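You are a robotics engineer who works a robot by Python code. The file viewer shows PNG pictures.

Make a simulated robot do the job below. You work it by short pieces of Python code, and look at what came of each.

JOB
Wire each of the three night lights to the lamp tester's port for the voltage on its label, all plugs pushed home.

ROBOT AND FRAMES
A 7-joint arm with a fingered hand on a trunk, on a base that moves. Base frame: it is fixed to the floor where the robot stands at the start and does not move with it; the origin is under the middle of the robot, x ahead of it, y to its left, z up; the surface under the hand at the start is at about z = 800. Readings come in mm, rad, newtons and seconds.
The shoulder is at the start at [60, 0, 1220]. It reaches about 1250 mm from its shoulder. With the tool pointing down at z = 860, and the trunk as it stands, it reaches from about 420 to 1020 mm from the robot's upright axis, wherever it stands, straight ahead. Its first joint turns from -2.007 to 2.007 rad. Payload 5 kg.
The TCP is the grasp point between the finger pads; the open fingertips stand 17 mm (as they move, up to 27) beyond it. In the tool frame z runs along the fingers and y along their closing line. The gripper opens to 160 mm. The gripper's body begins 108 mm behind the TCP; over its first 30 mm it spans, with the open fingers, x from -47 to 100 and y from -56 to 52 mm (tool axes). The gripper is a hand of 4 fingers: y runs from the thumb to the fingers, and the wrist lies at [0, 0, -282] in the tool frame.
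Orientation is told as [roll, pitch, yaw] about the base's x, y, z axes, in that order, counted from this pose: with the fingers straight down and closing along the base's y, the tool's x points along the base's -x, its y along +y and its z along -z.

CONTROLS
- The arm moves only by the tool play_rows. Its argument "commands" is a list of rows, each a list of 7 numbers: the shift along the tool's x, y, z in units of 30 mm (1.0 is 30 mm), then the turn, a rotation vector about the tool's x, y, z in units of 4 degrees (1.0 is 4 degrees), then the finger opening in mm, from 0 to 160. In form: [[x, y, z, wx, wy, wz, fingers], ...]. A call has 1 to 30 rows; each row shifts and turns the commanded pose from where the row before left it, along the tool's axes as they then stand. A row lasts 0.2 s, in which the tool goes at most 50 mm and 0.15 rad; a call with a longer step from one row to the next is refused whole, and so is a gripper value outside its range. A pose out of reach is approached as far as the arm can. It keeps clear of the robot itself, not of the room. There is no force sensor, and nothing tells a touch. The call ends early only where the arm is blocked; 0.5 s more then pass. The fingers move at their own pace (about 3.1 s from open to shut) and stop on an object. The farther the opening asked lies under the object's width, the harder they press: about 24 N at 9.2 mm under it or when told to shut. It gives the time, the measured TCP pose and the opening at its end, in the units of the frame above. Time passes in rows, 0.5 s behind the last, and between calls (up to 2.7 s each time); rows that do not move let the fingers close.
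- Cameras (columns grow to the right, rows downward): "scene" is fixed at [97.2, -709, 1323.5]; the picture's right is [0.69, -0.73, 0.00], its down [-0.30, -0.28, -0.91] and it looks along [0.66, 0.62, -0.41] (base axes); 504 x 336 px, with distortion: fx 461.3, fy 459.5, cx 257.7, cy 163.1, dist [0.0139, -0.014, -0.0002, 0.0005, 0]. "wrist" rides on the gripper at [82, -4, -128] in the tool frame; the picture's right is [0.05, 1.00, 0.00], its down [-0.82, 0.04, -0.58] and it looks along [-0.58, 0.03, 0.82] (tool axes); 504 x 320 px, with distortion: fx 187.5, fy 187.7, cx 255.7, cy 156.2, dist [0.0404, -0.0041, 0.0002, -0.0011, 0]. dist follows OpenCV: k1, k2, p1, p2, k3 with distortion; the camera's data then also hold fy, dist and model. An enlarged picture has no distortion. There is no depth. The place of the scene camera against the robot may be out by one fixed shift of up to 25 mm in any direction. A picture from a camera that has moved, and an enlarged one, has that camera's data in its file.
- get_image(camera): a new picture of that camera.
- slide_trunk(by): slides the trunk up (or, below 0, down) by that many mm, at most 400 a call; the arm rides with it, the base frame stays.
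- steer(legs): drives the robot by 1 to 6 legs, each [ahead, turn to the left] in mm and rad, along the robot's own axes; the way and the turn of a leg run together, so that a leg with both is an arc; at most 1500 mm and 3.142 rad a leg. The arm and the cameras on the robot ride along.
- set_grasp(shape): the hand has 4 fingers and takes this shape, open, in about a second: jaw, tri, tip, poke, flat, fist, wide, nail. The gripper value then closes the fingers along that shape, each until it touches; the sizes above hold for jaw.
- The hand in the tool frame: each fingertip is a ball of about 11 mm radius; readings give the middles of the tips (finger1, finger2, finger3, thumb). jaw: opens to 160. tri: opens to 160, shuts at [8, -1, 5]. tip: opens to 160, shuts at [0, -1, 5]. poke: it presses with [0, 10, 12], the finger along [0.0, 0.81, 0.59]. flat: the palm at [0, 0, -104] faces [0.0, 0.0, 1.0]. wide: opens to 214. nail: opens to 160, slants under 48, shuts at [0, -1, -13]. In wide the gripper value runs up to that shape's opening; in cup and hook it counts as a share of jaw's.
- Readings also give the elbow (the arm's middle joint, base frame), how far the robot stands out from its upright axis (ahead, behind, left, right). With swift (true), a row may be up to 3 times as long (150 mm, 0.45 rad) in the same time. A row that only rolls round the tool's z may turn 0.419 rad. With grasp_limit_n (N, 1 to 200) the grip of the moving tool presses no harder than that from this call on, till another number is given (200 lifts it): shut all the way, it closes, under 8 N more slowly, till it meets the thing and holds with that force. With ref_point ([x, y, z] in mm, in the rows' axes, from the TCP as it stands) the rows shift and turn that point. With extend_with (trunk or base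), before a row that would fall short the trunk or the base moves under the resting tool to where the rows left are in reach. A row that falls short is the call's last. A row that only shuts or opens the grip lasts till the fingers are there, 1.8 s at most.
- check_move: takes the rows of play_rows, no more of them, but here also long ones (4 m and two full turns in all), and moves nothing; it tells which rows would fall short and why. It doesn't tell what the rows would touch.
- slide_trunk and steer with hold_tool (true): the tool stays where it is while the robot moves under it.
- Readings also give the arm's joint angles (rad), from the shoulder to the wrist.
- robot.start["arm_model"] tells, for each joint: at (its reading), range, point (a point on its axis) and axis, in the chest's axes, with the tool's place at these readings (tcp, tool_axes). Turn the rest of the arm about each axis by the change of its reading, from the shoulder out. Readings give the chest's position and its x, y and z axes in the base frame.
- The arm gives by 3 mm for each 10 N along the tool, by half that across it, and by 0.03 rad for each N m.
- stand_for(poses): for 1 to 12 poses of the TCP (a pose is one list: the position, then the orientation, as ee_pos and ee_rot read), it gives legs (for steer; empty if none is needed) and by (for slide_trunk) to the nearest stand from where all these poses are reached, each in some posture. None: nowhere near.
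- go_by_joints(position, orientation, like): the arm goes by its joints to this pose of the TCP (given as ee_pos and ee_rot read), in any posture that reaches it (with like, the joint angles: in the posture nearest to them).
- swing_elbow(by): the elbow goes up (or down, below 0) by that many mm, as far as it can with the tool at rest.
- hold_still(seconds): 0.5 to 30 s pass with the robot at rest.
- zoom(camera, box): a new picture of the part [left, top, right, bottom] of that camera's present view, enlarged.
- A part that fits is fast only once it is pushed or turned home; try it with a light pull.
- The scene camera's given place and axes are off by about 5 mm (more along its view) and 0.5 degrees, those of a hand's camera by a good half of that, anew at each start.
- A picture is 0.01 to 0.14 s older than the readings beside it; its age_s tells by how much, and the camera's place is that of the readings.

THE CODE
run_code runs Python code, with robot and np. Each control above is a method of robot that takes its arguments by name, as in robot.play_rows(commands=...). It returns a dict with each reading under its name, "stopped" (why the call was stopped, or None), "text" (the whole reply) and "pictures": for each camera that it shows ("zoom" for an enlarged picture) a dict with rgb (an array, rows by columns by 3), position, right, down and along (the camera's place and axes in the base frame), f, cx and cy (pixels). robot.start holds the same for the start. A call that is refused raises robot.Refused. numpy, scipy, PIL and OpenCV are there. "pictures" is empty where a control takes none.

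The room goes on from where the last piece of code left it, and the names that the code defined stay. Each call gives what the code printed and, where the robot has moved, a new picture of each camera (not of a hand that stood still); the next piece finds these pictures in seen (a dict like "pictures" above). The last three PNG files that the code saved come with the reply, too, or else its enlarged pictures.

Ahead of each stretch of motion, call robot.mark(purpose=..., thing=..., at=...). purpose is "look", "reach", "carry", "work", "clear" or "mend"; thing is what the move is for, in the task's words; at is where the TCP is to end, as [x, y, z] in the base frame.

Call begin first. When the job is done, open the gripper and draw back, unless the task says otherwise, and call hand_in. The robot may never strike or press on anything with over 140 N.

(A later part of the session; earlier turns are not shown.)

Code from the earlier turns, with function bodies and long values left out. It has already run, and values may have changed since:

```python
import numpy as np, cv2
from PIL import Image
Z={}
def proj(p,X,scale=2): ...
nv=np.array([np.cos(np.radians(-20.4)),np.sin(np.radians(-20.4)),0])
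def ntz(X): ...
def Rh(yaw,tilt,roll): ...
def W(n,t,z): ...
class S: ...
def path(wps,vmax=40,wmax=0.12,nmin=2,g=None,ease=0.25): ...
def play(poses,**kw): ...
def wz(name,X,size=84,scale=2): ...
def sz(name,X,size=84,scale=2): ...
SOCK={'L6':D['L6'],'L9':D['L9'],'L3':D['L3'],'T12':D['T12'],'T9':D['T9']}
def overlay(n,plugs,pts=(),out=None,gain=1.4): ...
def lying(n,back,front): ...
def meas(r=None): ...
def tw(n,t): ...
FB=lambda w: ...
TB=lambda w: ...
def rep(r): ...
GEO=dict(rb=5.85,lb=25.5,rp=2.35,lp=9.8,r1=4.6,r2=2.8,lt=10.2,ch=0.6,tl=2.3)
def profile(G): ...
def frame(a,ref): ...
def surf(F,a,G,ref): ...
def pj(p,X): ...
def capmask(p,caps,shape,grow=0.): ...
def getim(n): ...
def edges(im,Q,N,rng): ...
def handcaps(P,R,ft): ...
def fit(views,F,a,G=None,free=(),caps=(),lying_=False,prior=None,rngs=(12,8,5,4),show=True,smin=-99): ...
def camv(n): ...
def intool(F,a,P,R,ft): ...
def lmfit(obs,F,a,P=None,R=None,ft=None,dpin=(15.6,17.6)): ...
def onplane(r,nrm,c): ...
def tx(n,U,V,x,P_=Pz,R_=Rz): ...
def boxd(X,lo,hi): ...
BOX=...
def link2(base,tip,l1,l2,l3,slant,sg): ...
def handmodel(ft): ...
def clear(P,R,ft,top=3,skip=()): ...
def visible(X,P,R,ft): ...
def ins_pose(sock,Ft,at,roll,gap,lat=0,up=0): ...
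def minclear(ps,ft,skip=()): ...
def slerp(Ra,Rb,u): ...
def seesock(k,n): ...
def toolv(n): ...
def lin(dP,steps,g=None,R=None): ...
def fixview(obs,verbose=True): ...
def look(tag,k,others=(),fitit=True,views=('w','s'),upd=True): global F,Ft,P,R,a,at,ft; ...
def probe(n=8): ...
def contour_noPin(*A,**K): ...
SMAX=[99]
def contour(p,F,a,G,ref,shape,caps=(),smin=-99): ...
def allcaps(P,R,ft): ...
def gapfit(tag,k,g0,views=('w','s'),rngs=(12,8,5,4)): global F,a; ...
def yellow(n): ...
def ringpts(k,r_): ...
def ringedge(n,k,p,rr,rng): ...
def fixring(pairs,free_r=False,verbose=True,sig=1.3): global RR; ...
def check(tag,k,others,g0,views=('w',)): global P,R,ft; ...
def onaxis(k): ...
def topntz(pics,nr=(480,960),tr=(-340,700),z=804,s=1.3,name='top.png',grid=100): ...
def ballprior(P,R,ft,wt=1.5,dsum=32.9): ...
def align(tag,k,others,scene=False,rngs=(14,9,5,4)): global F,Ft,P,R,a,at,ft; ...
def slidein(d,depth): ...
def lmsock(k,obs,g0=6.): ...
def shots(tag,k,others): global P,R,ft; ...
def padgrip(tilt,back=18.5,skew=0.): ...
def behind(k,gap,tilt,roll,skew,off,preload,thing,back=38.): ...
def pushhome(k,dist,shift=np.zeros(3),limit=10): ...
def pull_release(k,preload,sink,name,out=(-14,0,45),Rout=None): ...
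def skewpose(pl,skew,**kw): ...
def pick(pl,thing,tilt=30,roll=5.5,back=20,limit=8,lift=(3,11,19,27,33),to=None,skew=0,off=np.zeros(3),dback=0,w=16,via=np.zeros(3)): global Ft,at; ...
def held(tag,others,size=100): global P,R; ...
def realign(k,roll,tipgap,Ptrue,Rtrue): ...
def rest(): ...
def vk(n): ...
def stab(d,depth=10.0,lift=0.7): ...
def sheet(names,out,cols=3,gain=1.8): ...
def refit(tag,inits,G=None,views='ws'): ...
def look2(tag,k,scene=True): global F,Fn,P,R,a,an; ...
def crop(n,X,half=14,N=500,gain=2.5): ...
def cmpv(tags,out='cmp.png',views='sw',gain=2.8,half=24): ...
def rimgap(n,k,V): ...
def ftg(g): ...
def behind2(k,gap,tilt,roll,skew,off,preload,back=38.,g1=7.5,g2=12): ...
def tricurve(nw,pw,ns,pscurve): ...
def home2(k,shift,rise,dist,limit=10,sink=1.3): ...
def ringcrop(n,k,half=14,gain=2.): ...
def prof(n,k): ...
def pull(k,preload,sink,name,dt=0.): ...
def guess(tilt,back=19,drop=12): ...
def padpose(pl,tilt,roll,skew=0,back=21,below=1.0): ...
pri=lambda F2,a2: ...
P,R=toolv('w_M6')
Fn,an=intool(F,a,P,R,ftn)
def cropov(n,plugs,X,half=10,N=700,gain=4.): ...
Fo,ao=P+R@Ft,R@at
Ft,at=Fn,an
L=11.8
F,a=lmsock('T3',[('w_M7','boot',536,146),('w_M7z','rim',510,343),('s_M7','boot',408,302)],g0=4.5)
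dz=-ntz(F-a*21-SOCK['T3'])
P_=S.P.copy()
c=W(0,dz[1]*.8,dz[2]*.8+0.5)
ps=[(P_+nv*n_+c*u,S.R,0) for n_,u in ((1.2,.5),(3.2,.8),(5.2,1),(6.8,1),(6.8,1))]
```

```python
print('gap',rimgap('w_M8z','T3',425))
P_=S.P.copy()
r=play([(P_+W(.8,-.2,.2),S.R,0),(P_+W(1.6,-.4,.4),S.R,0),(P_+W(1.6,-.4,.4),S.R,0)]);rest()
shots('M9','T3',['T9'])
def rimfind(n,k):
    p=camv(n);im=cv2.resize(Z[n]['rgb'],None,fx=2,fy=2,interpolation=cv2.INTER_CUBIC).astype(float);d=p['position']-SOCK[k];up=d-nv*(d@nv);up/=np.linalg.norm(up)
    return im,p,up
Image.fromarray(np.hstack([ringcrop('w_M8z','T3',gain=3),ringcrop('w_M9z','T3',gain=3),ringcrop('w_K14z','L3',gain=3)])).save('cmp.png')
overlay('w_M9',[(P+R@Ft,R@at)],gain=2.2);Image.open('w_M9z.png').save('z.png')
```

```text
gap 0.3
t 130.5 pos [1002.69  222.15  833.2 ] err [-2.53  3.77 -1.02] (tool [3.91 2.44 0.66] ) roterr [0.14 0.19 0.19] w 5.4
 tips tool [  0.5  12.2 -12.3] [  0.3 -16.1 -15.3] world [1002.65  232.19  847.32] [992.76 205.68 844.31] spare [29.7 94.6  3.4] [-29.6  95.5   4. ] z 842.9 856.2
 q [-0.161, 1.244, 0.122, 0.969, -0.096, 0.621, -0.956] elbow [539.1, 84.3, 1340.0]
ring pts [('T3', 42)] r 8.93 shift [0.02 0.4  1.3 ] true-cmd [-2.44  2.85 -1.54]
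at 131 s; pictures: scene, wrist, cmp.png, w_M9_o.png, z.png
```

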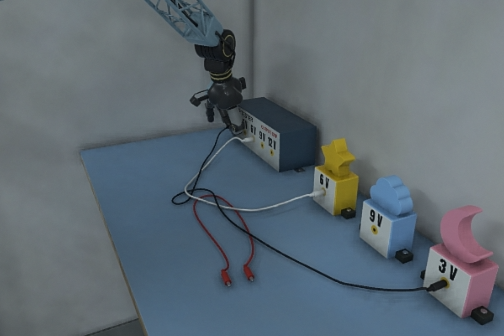

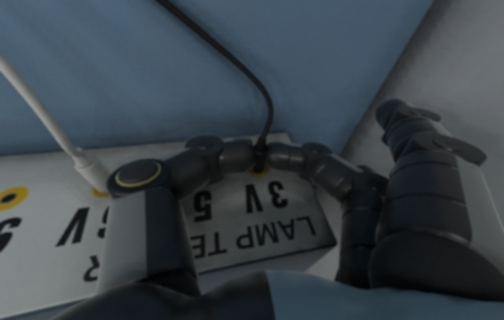

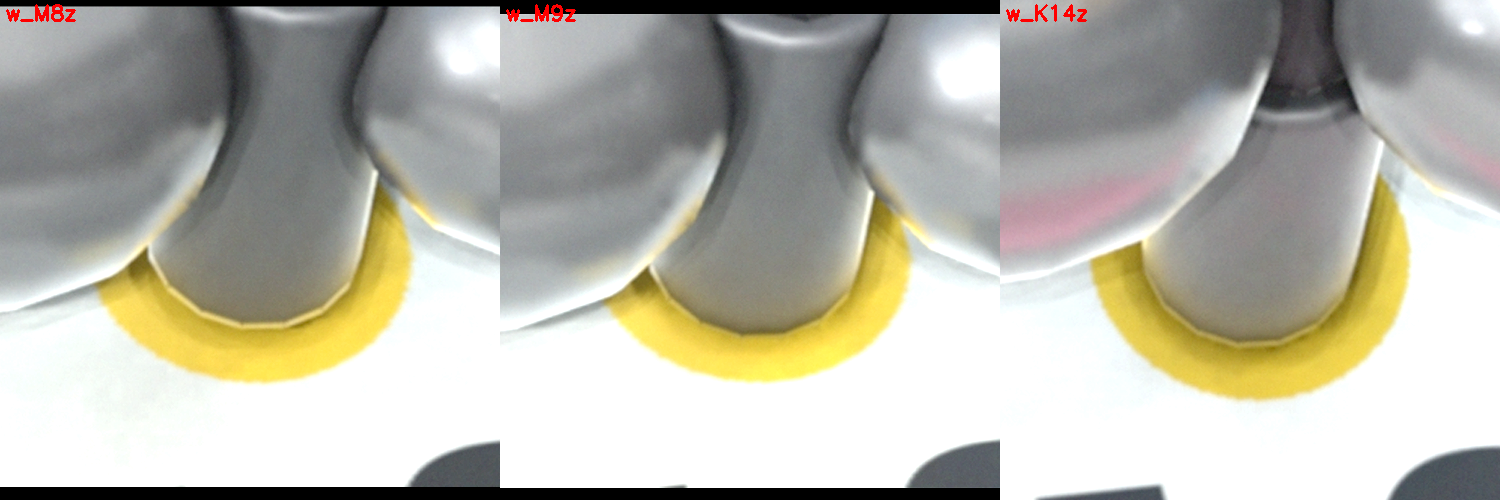

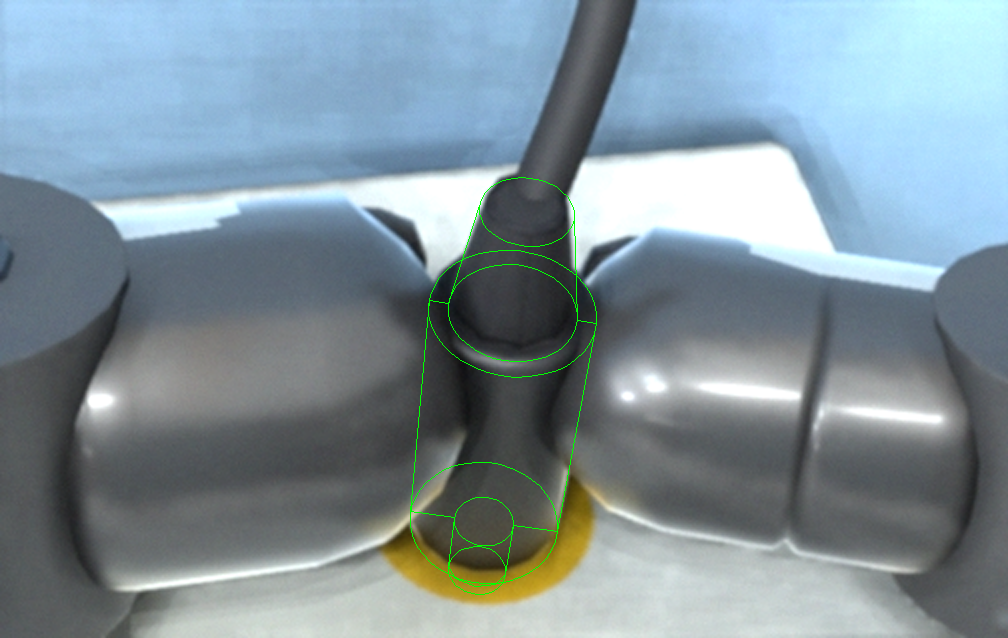

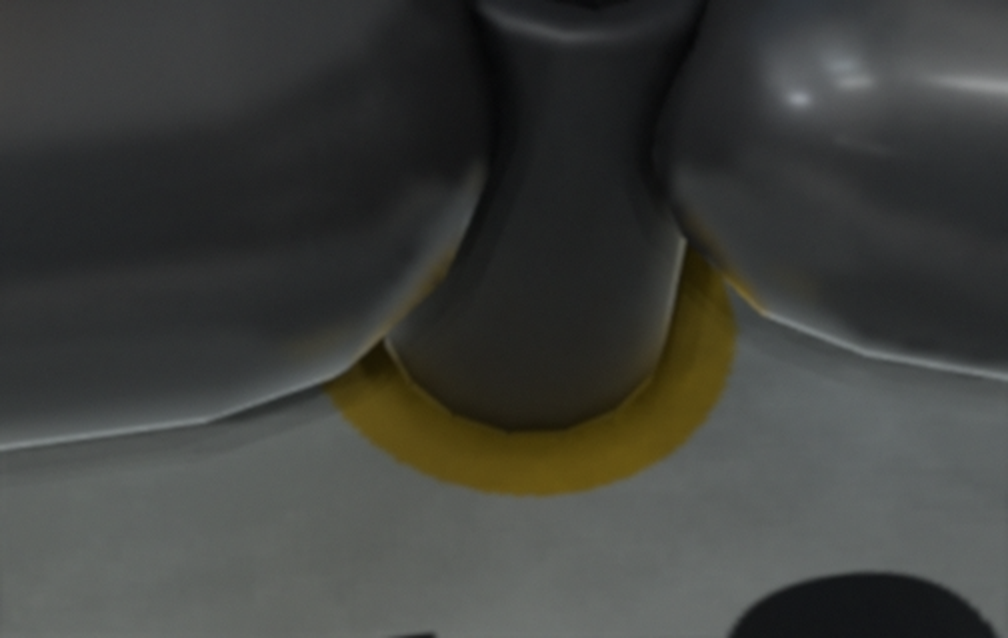

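```python
sz('s_M9',P,size=50)
P_=S.P.copy()
r=play([(P_+W(1,-.2,.1),S.R,0),(P_+W(2,-.3,.3),S.R,0),(P_+W(2,-.3,.3),S.R,0)]);rest()
shots('M10','T3',['T9'])
def toolcrop(n,half=22,gain=3.,N=700):
    P_,R_=toolv(n);return crop(n,P_+R_@np.array([-8,-1,-8]),half=half,gain=gain,N=N)
Image.fromarray(np.hstack([toolcrop('w_M8',N=500),toolcrop('w_M9',N=500),toolcrop('w_M10',N=500)])).save('cmp2.png')
Image.fromarray(np.hstack([ringcrop('w_M8z','T3',gain=3),ringcrop('w_M9z','T3',gain=3),ringcrop('w_M10z','T3',gain=3)])).save('cmp.png')
Image.open('w_M10z.png').save('z.png')
```

```text
t 131.2 pos [1002.83  222.96  832.82] err [-4.17  5.55 -1.7 ] (tool [6.2  3.4  1.05] ) roterr [0.23 0.22 0.16] w 5.4
 tips tool [  0.5  12.2 -12.3] [  0.3 -16.1 -15.3] world [1002.8   232.98  846.96] [992.9  206.47 843.9 ] spare [29.7 94.6  3.4] [-29.6  95.5   4. ] z 842.7 855.9
 q [-0.159, 1.246, 0.124, 0.965, -0.096, 0.621, -0.958] elbow [538.0, 82.9, 1342.4]
ring pts [('T3', 43)] r 8.93 shift [-0.88  0.55  1.54] true-cmd [-4.27  3.09 -2.45]
at 131 s; pictures: scene, wrist, cmp2.png, cmp.png, z.png
```

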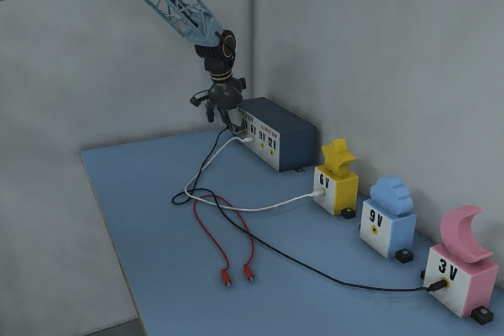

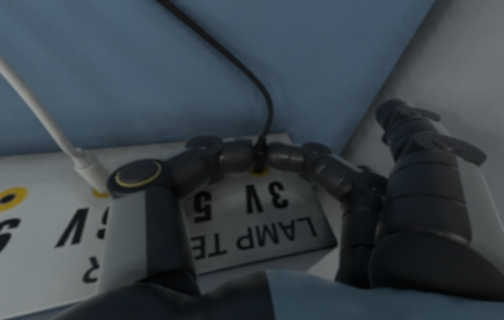

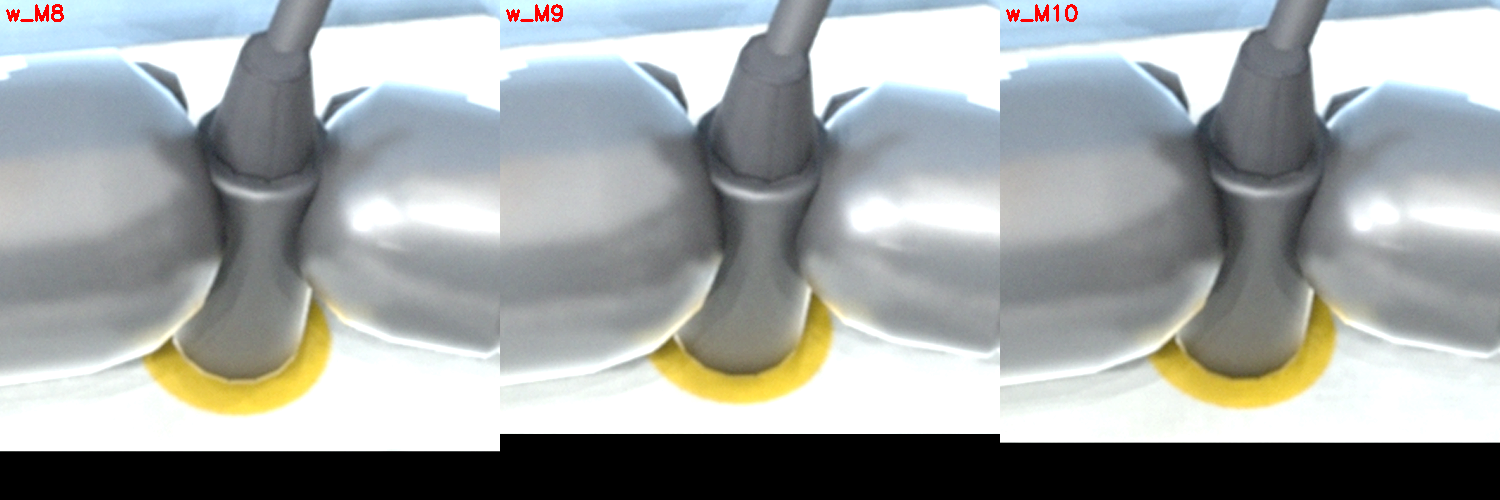

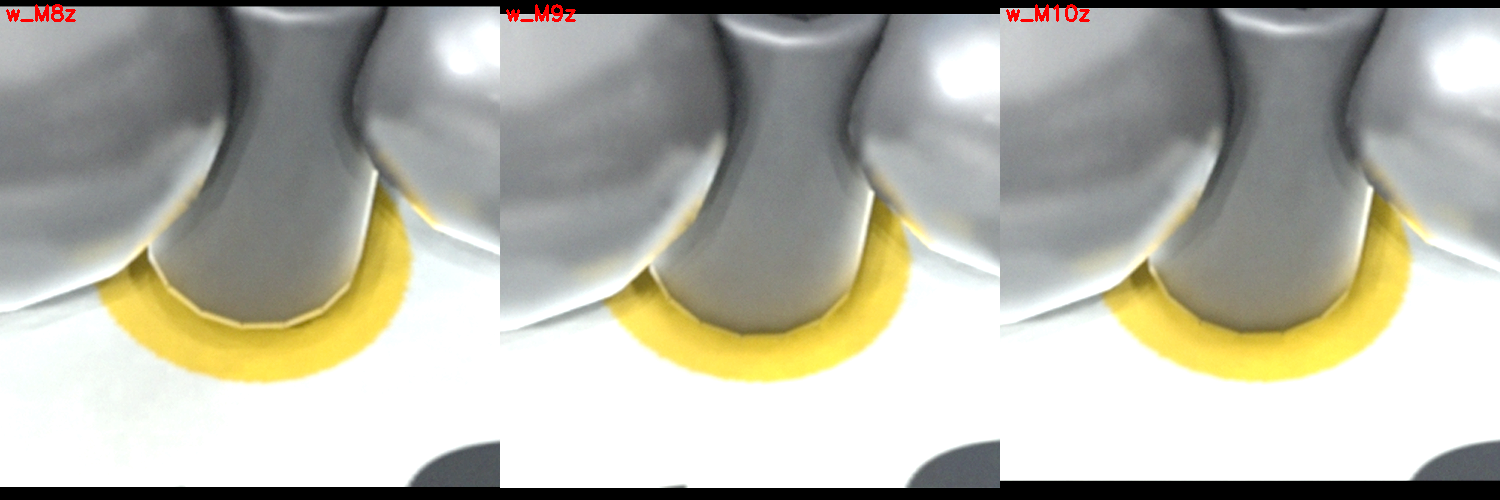

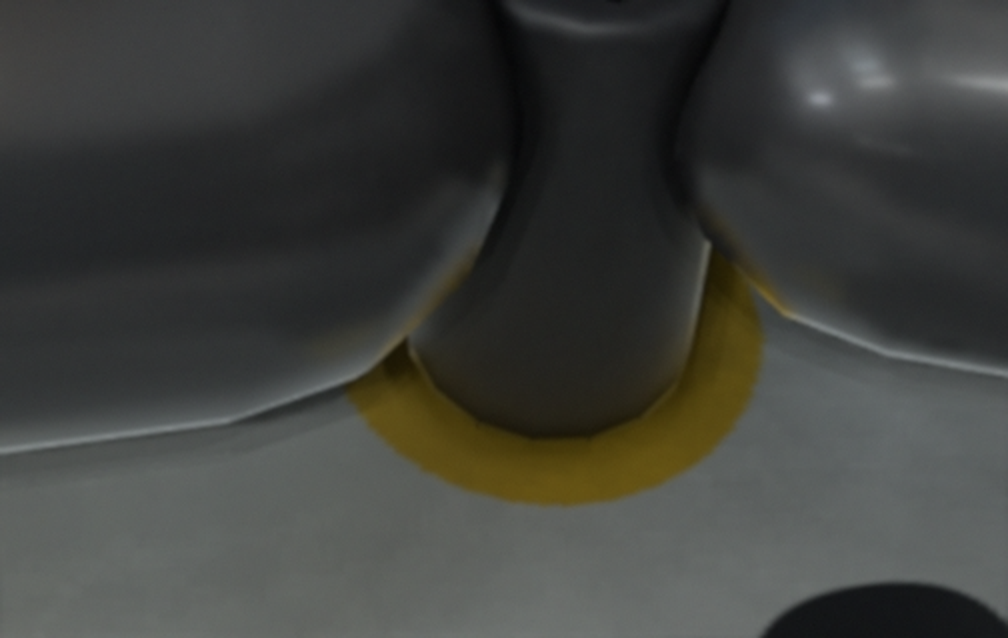

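```python
sheet(['w_B1','s_B1','w_B2','s_B2','s_B2z','w_B3','s_B3','w_B5','s_B5'],'sh1.png',gain=1.3)
Image.fromarray(np.vstack([np.hstack([ringcrop('w_C10','L6',gain=1.3),ringcrop('w_C11','L6',gain=1.3),ringcrop('w_K15z','L3',gain=3)]),np.hstack([ringcrop('w_A8z','T6',gain=1.3),ringcrop('w_A9','T6',gain=1.3),ringcrop('w_M10z','T3',gain=3)])])).save('cmp.png')
for k in ('L6','T6','L3'): sz('s_h'+k,SOCK[k]-nv*3,size=40)
Image.fromarray(np.hstack([crop('s_h'+k,SOCK[k],half=13,gain=1.5 if k!='L3' else 2.5) for k in ('L6','T6','L3')])).save('cmp2.png')
for f in ('sh1.png','cmp.png','cmp2.png'): Image.open(f).save('v_'+f)
```

```text
at 131 s; pictures: v_sh1.png, v_cmp.png, v_cmp2.png
```

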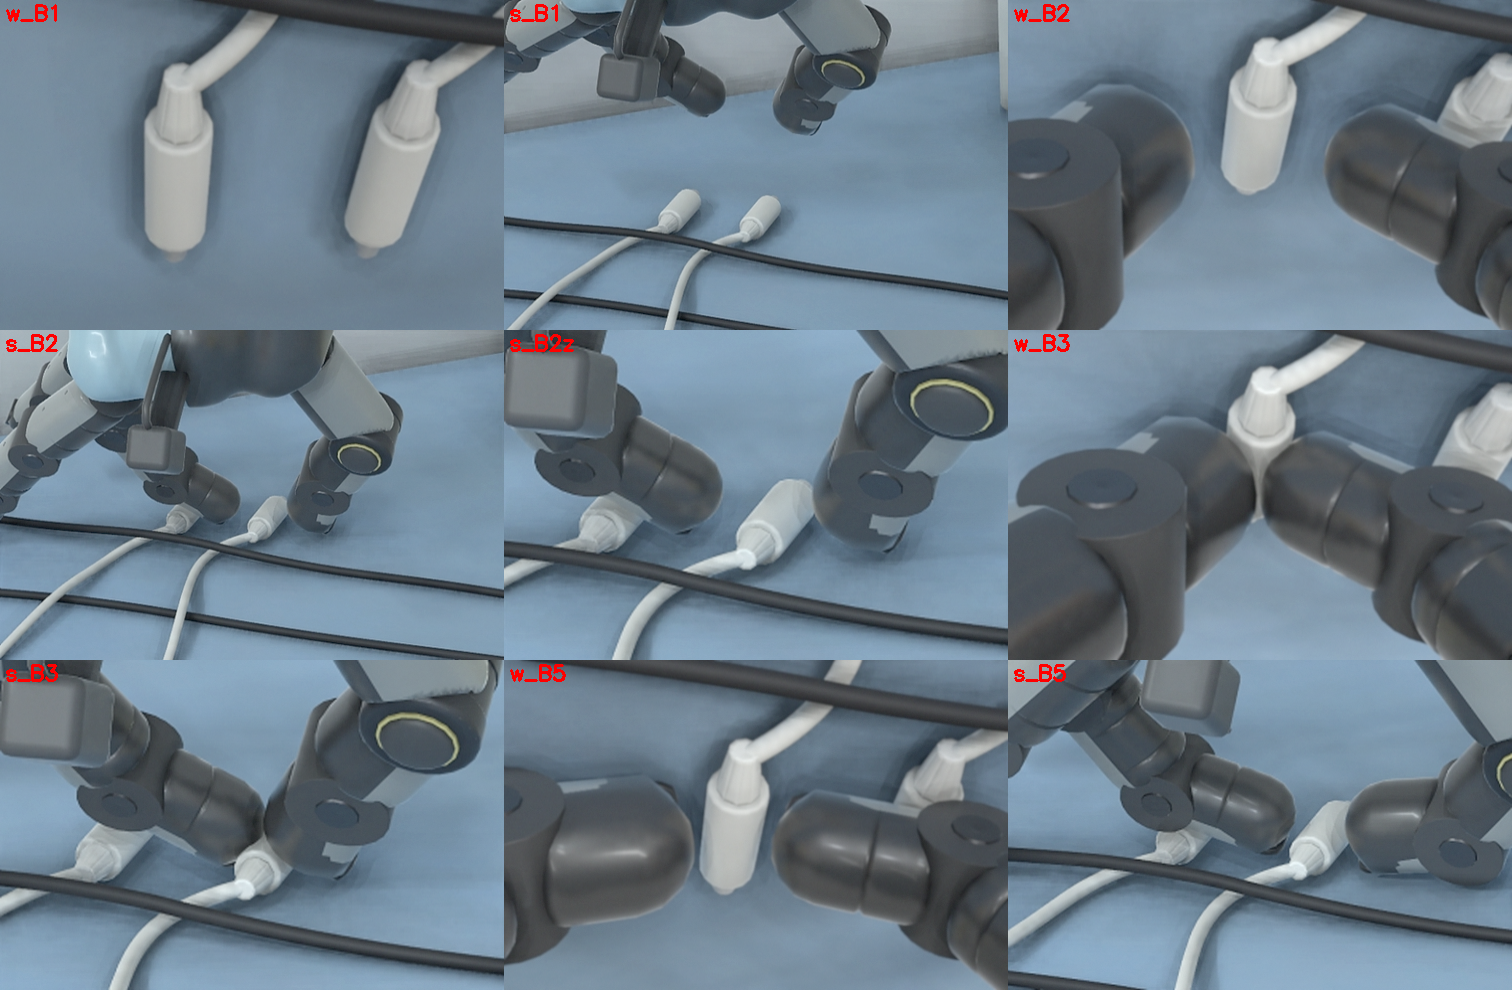

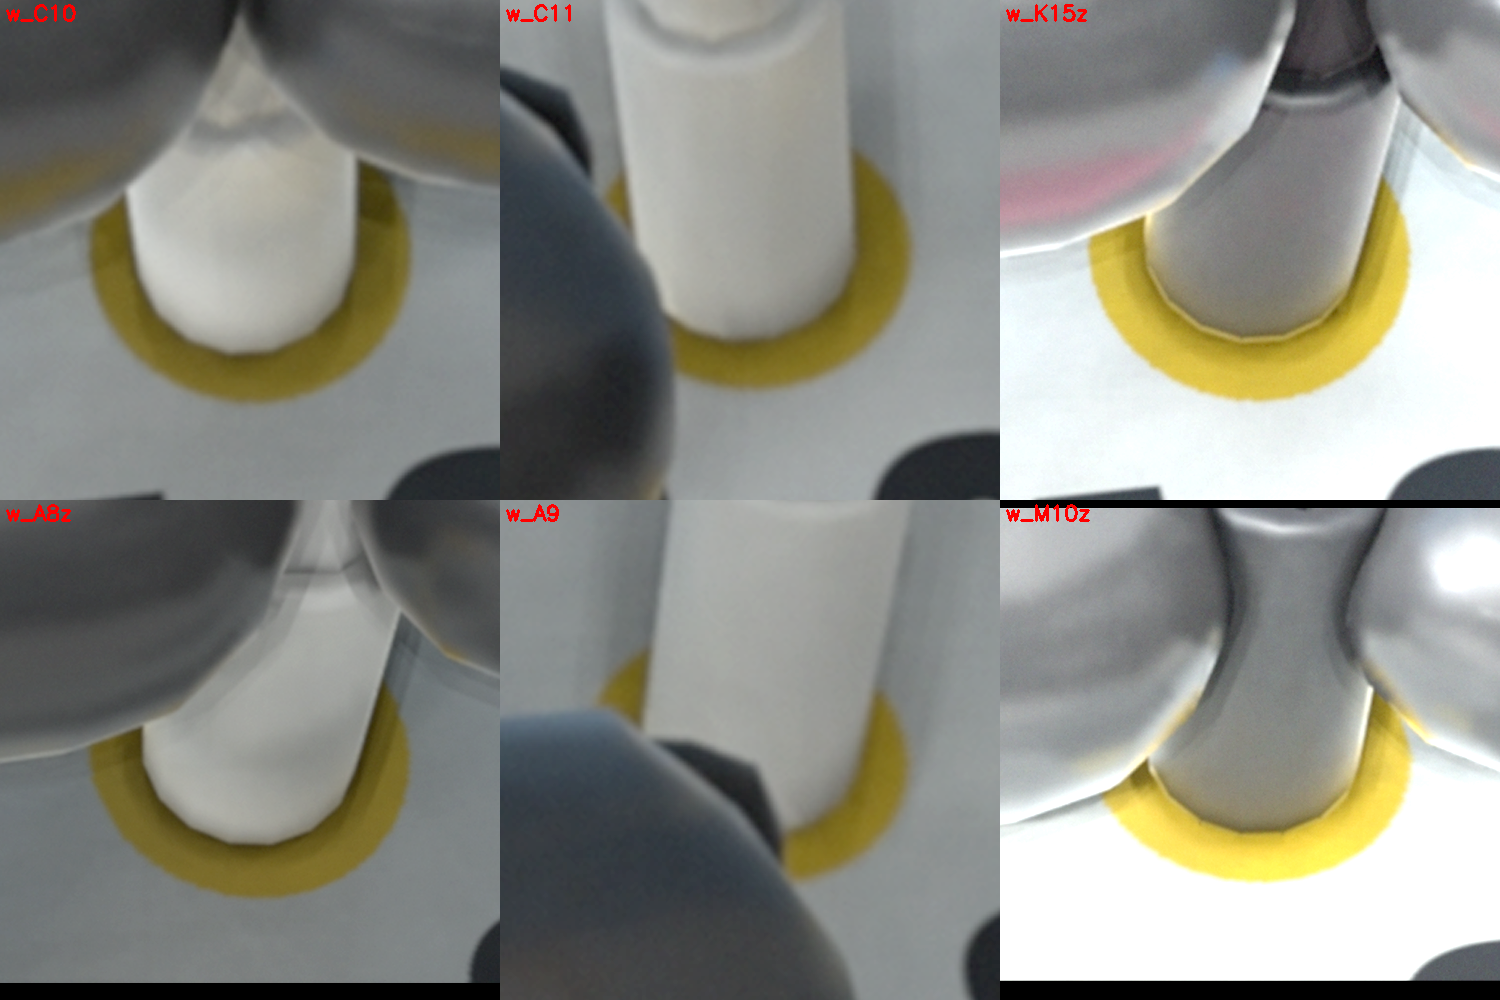

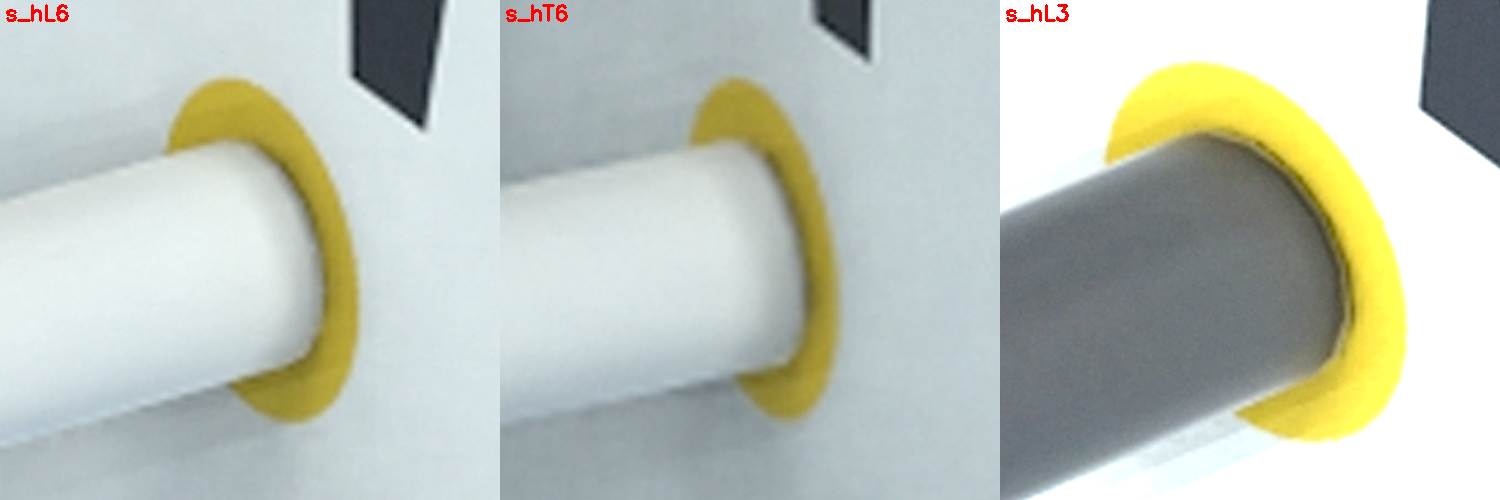

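```python
BOX['plugT3']=([843,548,837],[880,560,849])
r=pull('T3',5.6,1.9,'black plug in the tester 3 V port',dt=1.3);rest()
shots('M11','T3',[])
Pa=S.P.copy();Ra=S.R.copy()
sk=(('thumb','plugT3'),('finger','plugT3'))
robot.mark(purpose='clear',thing='black plug in the tester 3 V port',at=[float(v) for v in W(815,505,885)])
ps=[(Pa+nv*1.5,Ra,14.5),(Pa+nv*1.5,Ra,14.5)];S.P=ps[-1][0]
ps+=path([(S.P-Ra[:,2]*24,Ra),(W(815,505,885),Rh(-20.4,18,18))],vmax=16,wmax=0.08,g=14.5);S.P=Pa
print([clear(p+W(0,1.5,0),R_,ftg(g),1,sk)[0] for p,R_,g in ps])
Image.fromarray(np.hstack([ringcrop('w_M8z','T3',gain=3),ringcrop('w_M10z','T3',gain=3),ringcrop('w_M11z','T3',gain=3)])).save('cmp.png')
```

```text
t 132.9 pos [1000.66  221.49  833.35] err [0.71 0.07 0.74] (tool [-0.79  0.45 -0.48] ) roterr [0.14 0.16 0.31] w 6.5
 tips tool [ -0.2  13.8 -10.8] [ -0.5 -16.6 -14. ] world [1002.18  232.92  846.55] [991.7  204.38 843.3 ] spare [ 30.4 107.   -1.9] [-29.3 106.2  -2.1] z 850.5 864.3
 q [-0.161, 1.241, 0.124, 0.979, -0.096, 0.614, -0.955] elbow [540.8, 80.8, 1340.3]
ring pts [('T3', 54)] r 8.93 shift [ 0.31 -0.02  2.39] true-cmd [ 2.4   1.05 -0.74]
[(2.5, 'rear', 'wallL'), (2.5, 'rear', 'wallL'), (2.8, 'rear', 'wallL'), (4.9, 'rear', 'wallL'), (10.7, 'rear', 'wallL'), (20.0, 'rear', 'wallL'), (31.2, 'rear', 'wallL'), (35.7, 'thumb', 'plugT6'), (37.6, 'thumb', 'plugT6'), (38.5, 'thumb', 'plugT6')]
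at 133 s; pictures: scene, wrist, w_M11.png, w_M11z.png, cmp.png
```

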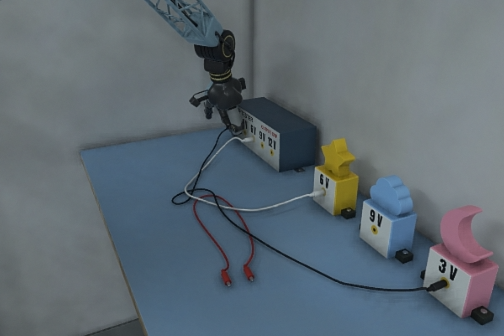

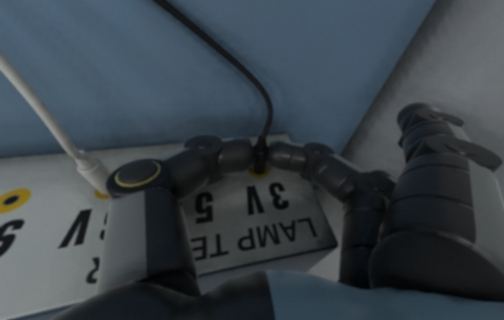

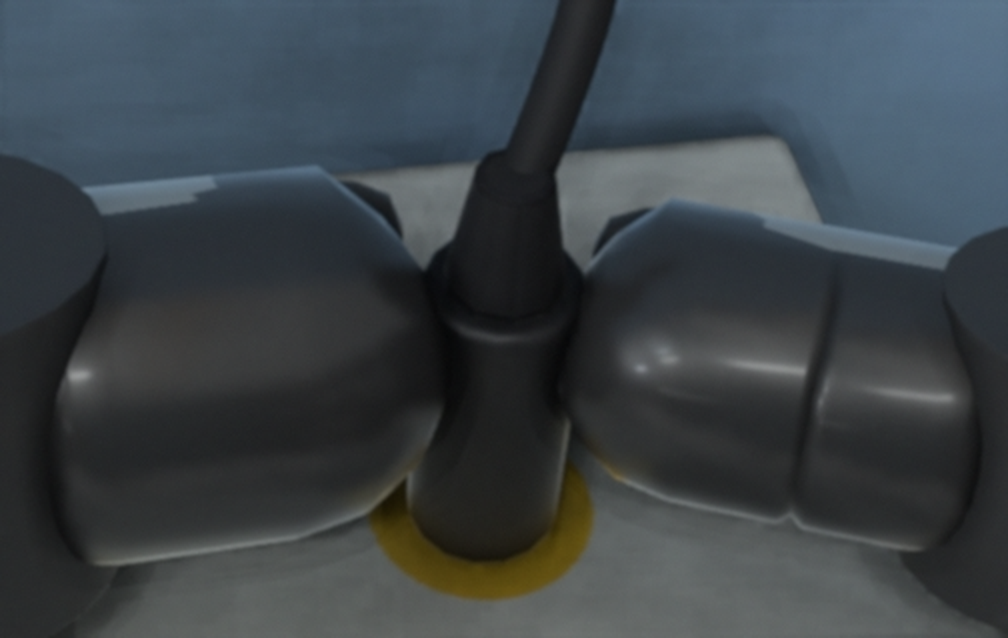

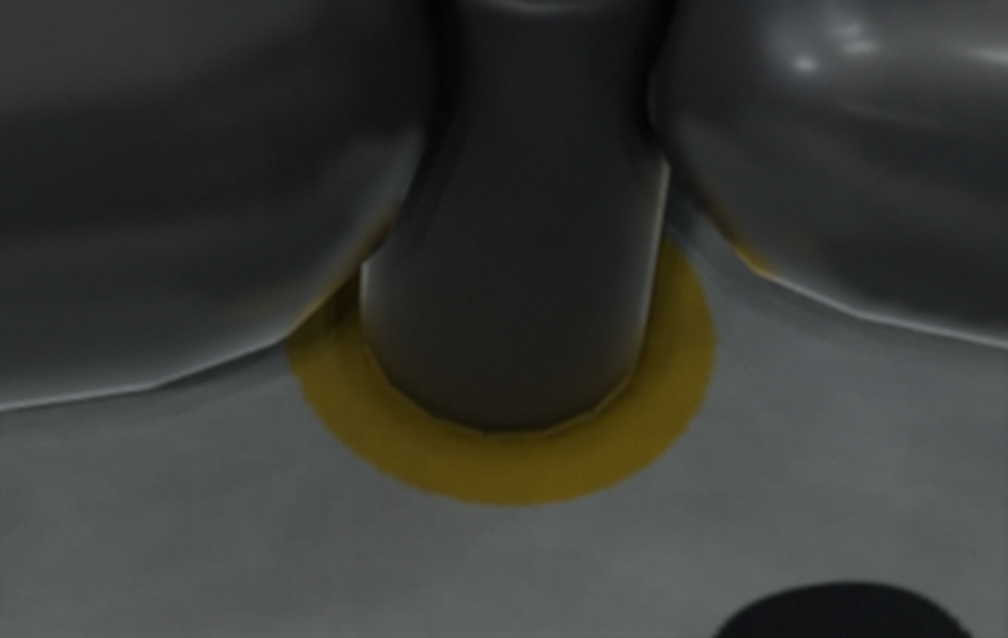

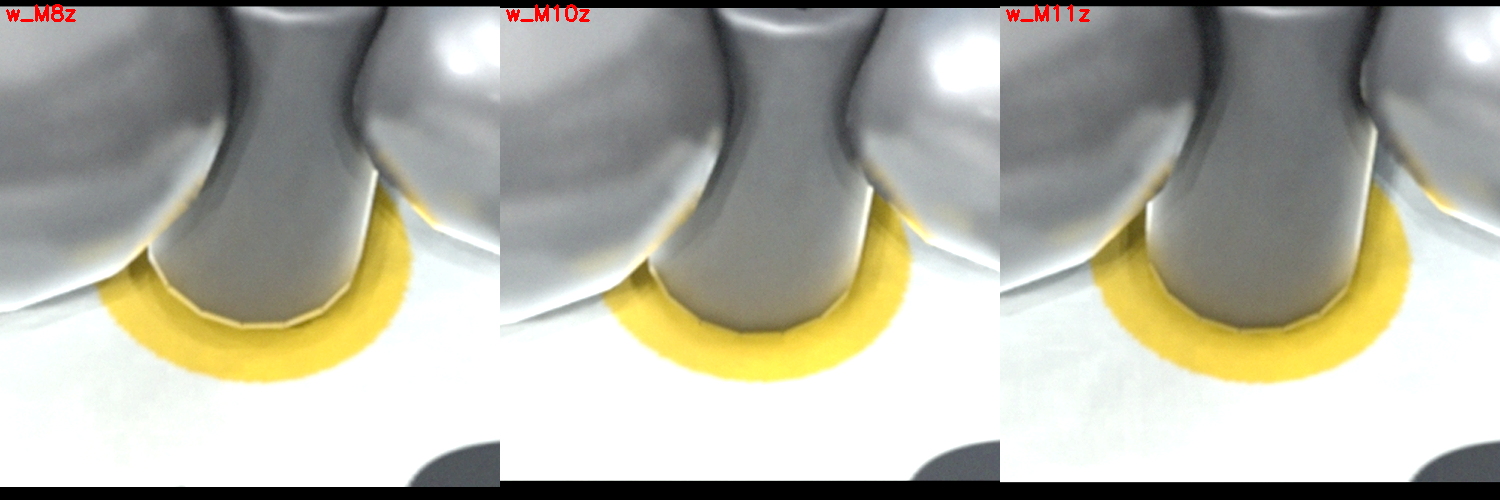

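```python
r=play(ps);rest()
for k in ('T3','T6','L6','L3'): sz('s_h'+k,SOCK[k]-nv*12,size=44)
P,R=meas()
for k in ('T3','T6'): wz('w_h'+k,SOCK[k]-nv*10,size=60)
Image.fromarray(np.hstack([crop('s_h'+k,SOCK[k],half=12,gain=1.5 if k[1]=='6' else 2.5,N=400) for k in ('T3','T6','L6','L3')])).save('cmp2.png')
Image.open('w_hT3.png').save('z.png');Image.open('w_hT6.png').save('z2.png')
```

```text
t 135.4 pos [939.57 191.46 884.18] err [-0.34  2.22 -0.82] (tool [1.46 1.62 0.99] ) roterr [0.02 0.19 0.17] w 13.8
 tips tool [ -0.3  18.  -11.3] [  0.2 -19.7 -13.7] world [941.37 205.49 900.05] [927.58 171.65 890.46] spare [ 30.1 124.2 -15.4] [-30.1 124.  -14.2] z 927.6 944.0
 q [-0.093, 1.007, 0.145, 1.408, -0.035, 0.307, -0.991] elbow [505.0, 44.0, 1448.9]
at 135 s; pictures: scene, wrist, cmp2.png, z.png, z2.png
```

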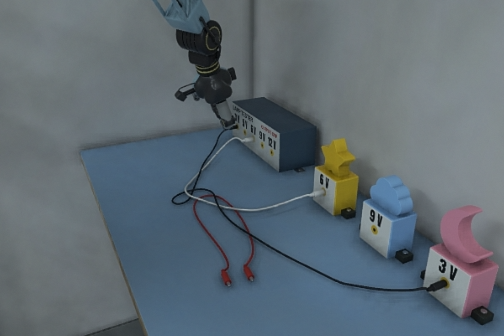

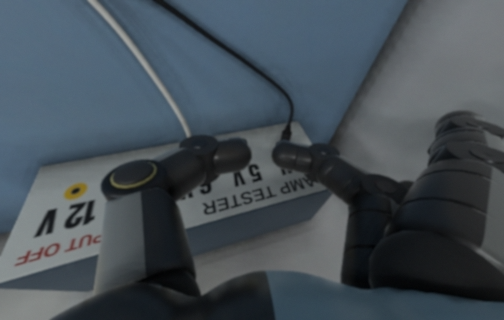

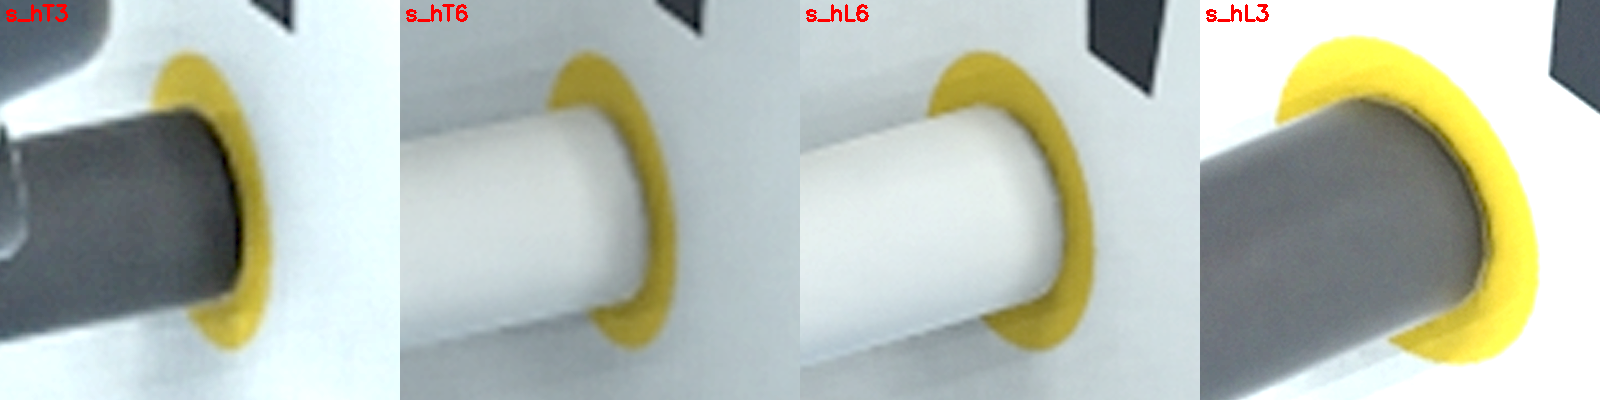

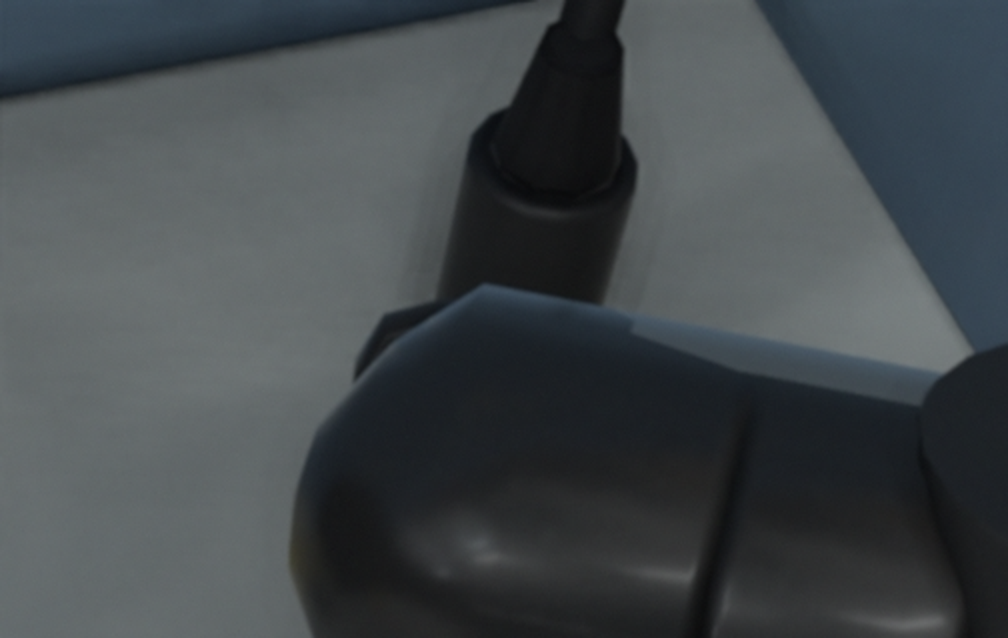

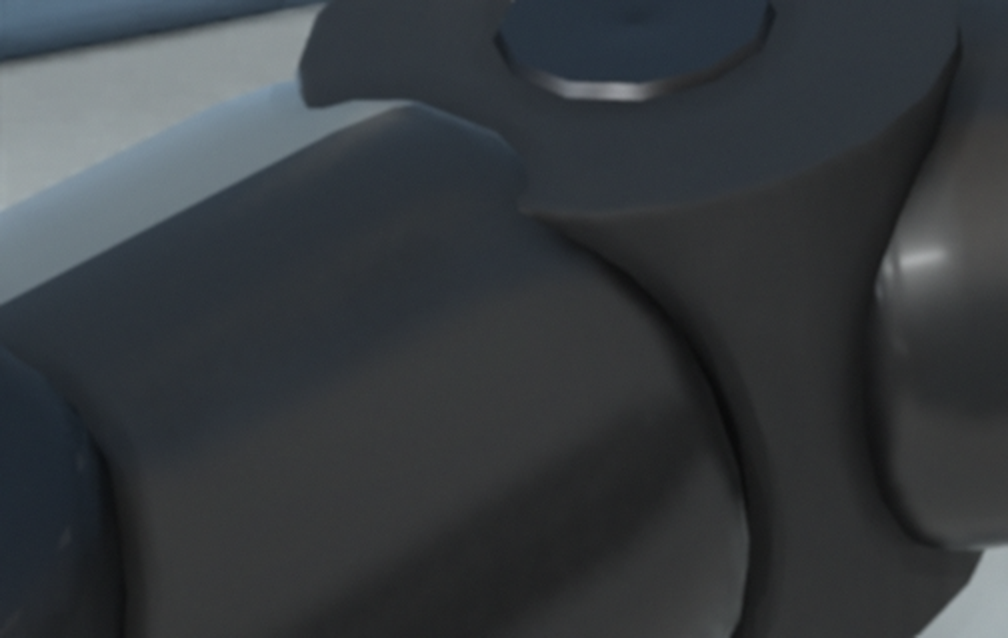

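```python
from scipy.ndimage import map_coordinates as mc, gaussian_filter1d as gf
def seat(n,k,plot=None):
    p=camv(n);im=cv2.resize(Z[n]['rgb'],None,fx=2,fy=2,interpolation=cv2.INTER_CUBIC).astype(float);d=p['position']-SOCK[k];up=d-nv*(d@nv);up/=np.linalg.norm(up);sd=np.cross(nv,up)
    be=np.arcsin(-(d@nv)/np.linalg.norm(d));rr=np.arange(-3,14,.02);cs_=[]
    for s_ in np.linspace(-1.2,1.2,9):
        Q=pj(p,SOCK[k]+rr[:,None]*up+sd*s_);cs_.append([mc(im[...,i],[Q[:,1],Q[:,0]],order=1) for i in range(3)])
    c=np.mean(cs_,0);y=c[1]*.5+c[0]*.5-c[2];m=np.argmax(gf(y,10));lo,hi=np.median(y[:60]),np.median(y[-60:])
    i0=m-np.argmax(y[m::-1]<(y[m]+lo)/2);i1=m+np.argmax(y[m:]<(y[m]+hi)/2);w=rr[i1]-rr[i0]
    print(n,'view',np.degrees(be).round(1),'ring from',rr[i0].round(2),'to',rr[i1].round(2),'=> rim stands out',((w-2.97)*np.tan(be)).round(2),'mm')
    return rr,c
for k in ('T3','T6','L6','L3'): seat('s_h'+k,k)
for n,k in (('w_M8z','T3'),('w_M9z','T3'),('w_M10z','T3'),('w_M11z','T3'),('w_K13z','L3'),('w_K14z','L3'),('w_K15z','L3'),('w_A8z','T6'),('w_C10','L6'),('w_C11','L6')): seat(n,k)
```

```text
s_hT3 view 22.1 ring from 6.4 to 10.44 => rim stands out 0.43 mm
s_hT6 view 23.8 ring from 6.6 to 10.52 => rim stands out 0.42 mm
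s_hL6 view 30.9 ring from 6.76 to 9.88 => rim stands out 0.09 mm
s_hL3 view 40.3 ring from 6.1 to 9.42 => rim stands out 0.3 mm
w_M8z view 52.5 ring from 4.98 to 8.9 => rim stands out 1.24 mm
w_M9z view 52.1 ring from 5.8 to 8.9 => rim stands out 0.17 mm
w_M10z view 52.2 ring from 5.7 to 8.88 => rim stands out 0.27 mm
w_M11z view 52.5 ring from 5.44 to 8.9 => rim stands out 0.64 mm
w_K13z view 64.5 ring from 5.32 to 8.94 => rim stands out 1.36 mm
w_K14z view 64.1 ring from 5.62 to 8.94 => rim stands out 0.72 mm
w_K15z view 64.7 ring from 5.28 to 8.94 => rim stands out 1.46 mm
w_A8z view 61.3 ring from 6.04 to 8.96 => rim stands out -0.09 mm
w_C10 view 65.7 ring from 6.42 to 9.0 => rim stands out -0.87 mm
w_C11 view 57.7 ring from 6.0 to 8.92 => rim stands out -0.08 mm
at 135 s; pictures: none, as the robot has not moved
```

```python
sz('s_RA',W(592,-38,807),size=50);sz('s_RB',W(632,-42,807),size=50)
for it in (6,9,12,16,20):
    th=np.radians(it);at_=np.array([-np.cos(th),0,np.sin(th)]);Ft_=np.array([0,-1.5,-1.8])+at_*17
    for roll in (40,44,48,52,56):
        Pq,Rq=ins_pose(SOCK['T9'],Ft_,at_,roll,4.0)
        print(it,roll,clear(Pq,Rq,ftg(-8),3))
```

```text
6 40 [(-18.1, 'front', 'tester'), (-4.8, 'palm', 'tester'), (7.6, 'thumb', 'tester')]
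6 44 [(-13.0, 'front', 'tester'), (-3.1, 'palm', 'tester'), (7.6, 'thumb', 'tester')]
6 48 [(-8.2, 'front', 'tester'), (-7.4, 'palm', 'tester'), (7.6, 'thumb', 'tester')]
6 52 [(-4.9, 'palm', 'tester'), (-3.8, 'front', 'tester'), (5.8, 'thumb', 'table')]
6 56 [(-7.4, 'palm', 'tester'), (0.3, 'front', 'tester'), (0.4, 'thumb', 'table')]
9 40 [(-16.9, 'front', 'tester'), (-3.4, 'palm', 'tester'), (8.6, 'thumb', 'tester')]
9 44 [(-11.8, 'front', 'tester'), (-2.0, 'palm', 'tester'), (8.6, 'thumb', 'tester')]
9 48 [(-7.1, 'front', 'tester'), (-6.0, 'palm', 'tester'), (8.6, 'thumb', 'tester')]
9 52 [(-3.9, 'palm', 'tester'), (-2.8, 'front', 'tester'), (5.6, 'thumb', 'table')]
9 56 [(-6.0, 'palm', 'tester'), (0.2, 'thumb', 'table'), (1.2, 'front', 'tester')]
12 40 [(-15.6, 'front', 'tester'), (0.7, 'palm', 'tester'), (9.5, 'thumb', 'tester')]
12 44 [(-10.7, 'front', 'tester'), (1.5, 'palm', 'tester'), (9.5, 'thumb', 'tester')]
12 48 [(-6.1, 'front', 'tester'), (-1.0, 'palm', 'tester'), (9.5, 'thumb', 'tester')]
12 52 [(-1.8, 'front', 'tester'), (0.1, 'palm', 'tester'), (5.3, 'thumb', 'table')]
12 56 [(-1.1, 'palm', 'tester'), (-0.0, 'thumb', 'table'), (2.1, 'front', 'tester')]
16 40 [(-14.0, 'front', 'tester'), (7.9, 'palm', 'tester'), (10.7, 'thumb', 'tester')]
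16 44 [(-9.2, 'front', 'tester'), (8.3, 'palm', 'tester'), (10.7, 'thumb', 'tester')]
16 48 [(-4.6, 'front', 'tester'), (6.8, 'palm', 'tester'), (10.1, 'thumb', 'table')]
16 52 [(-0.5, 'front', 'tester'), (4.8, 'thumb', 'table'), (7.4, 'palm', 'tester')]
16 56 [(-0.5, 'thumb', 'table'), (3.3, 'front', 'tester'), (6.8, 'palm', 'tester')]
20 40 [(-12.4, 'front', 'tester'), (11.8, 'thumb', 'tester'), (12.9, 'finger', 'tester')]
20 44 [(-7.6, 'front', 'tester'), (11.8, 'thumb', 'tester'), (12.9, 'finger', 'tester')]
20 48 [(-3.2, 'front', 'tester'), (9.4, 'thumb', 'table'), (11.8, 'thumb', 'tester')]
20 52 [(0.8, 'front', 'tester'), (4.1, 'thumb', 'table'), (11.8, 'thumb', 'tester')]
20 56 [(-1.1, 'thumb', 'table'), (4.5, 'front', 'tester'), (11.8, 'thumb', 'tester')]
at 135 s; pictures: s_RA.png, s_RB.png
```

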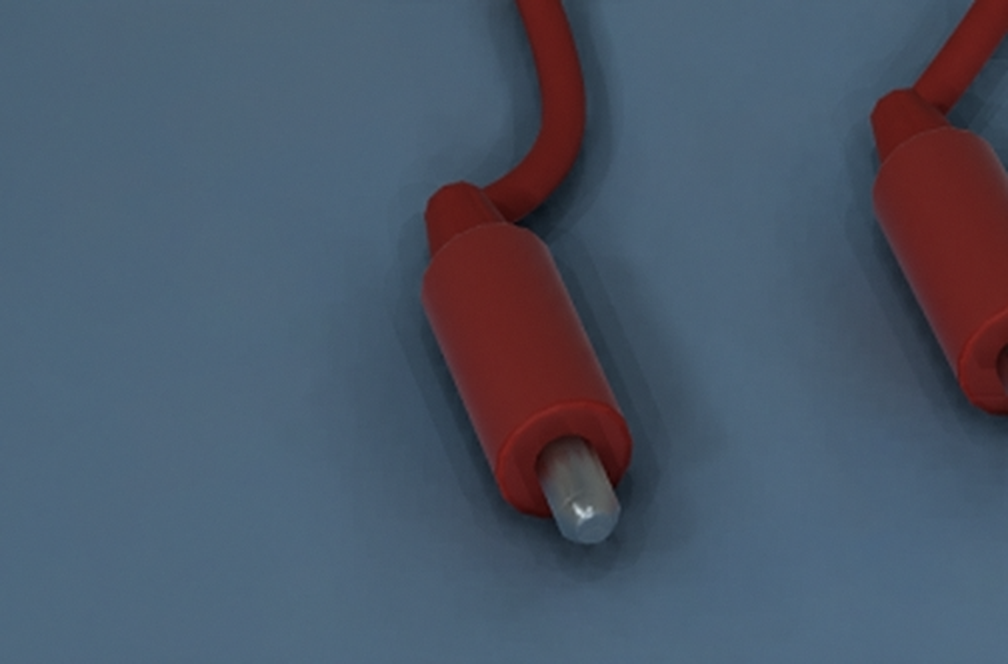

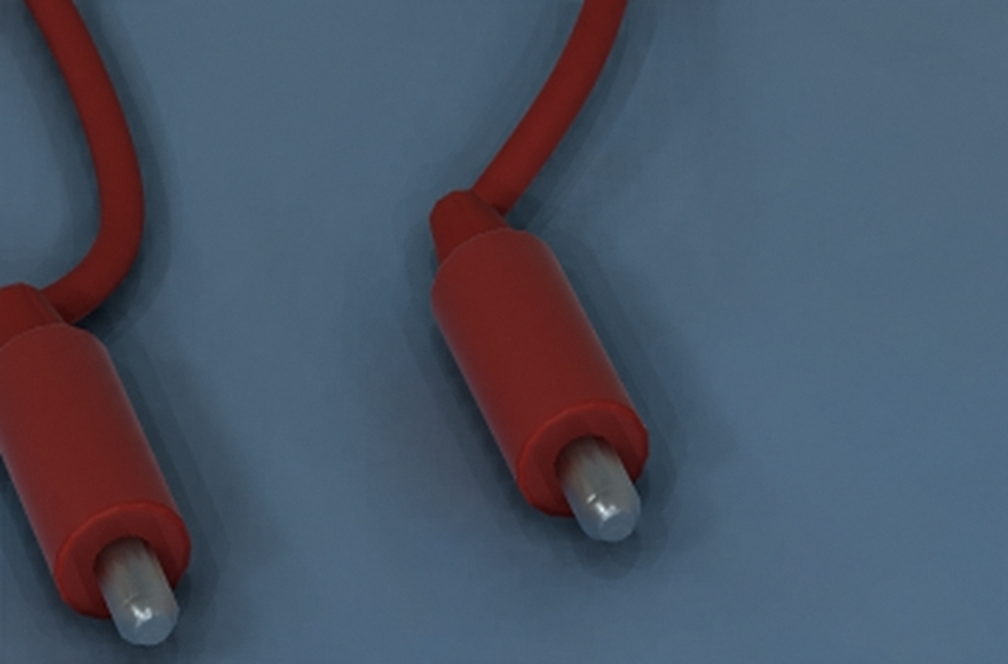

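```python
GEO_K=dict(GEO);GEO=dict(GEO,rb=5.93,r1=4.45,r2=2.85);SMAX[0]=99
pl=lying('s_RA',(487,280),(565,458));F,a,_=fit(['s_RA'],pl[0],pl[1],lying_=True,show=False);RA=(F,a);print(ntz(F),ntz(a))
pl=lying('s_RB',(495,283),(583,458));F,a,_=fit(['s_RB'],pl[0],pl[1],lying_=True,show=False);RB=(F,a);print(ntz(F),ntz(a))
P,R=meas();ftn=np.array(S.last['fingertips'])
wz('w_fj',P+R@np.array([0,42,-20]),size=130);sz('s_fj',P+R@np.array([0,20,-20]),size=50)
J=link2(np.array([0,38.5,-105.]),ftn[1],55,40,28,np.radians(76),1);print(J)
for n in ('w_fj','s_fj'):
    im=np.ascontiguousarray(cv2.resize(np.clip(255*(Z[n]['rgb']/255.*2.5)**.7,0,255).astype(np.uint8),None,fx=2,fy=2,interpolation=cv2.INTER_CUBIC));th=np.linspace(0,2*np.pi,60)
    for x in (-12,12):
        X=np.c_[np.full(60,x),J[2][1]+13*np.cos(th),J[2][2]+13*np.sin(th)];cv2.polylines(im,[np.round(pj(camv(n),P+X@R.T)).astype(np.int32)],True,(0,255,0),1)
    Image.fromarray(im).save(n+'_o.png')
```

```text
len 25.0 yaw -117.7 mid [ 540.46 -245.63  807.  ] [592.18 -41.84 807.  ]
fit med res 0.09 F [ 534.31 -257.1   807.01] yaw -117.9 pitch 0.0 {}
[590.42 -54.73 807.01] [-0.13 -0.99  0.  ]
len 25.3 yaw -118.1 mid [ 576.78 -264.52  807.  ] [632.81 -46.89 807.  ]
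fit med res 0.48 F [ 570.46 -276.15  807.01] yaw -118.0 pitch 0.0 {}
[630.94 -59.98 807.01] [-0.13 -0.99  0.  ]
[array([   0. ,   38.5, -105. ]), array([ -0.18,  60.99, -54.81]), array([ -0.3 ,  45.17, -18.07]), array([ -0.3,  18. , -11.3])]
at 135 s; pictures: s_fj.png, w_fj_o.png, s_fj_o.png
```

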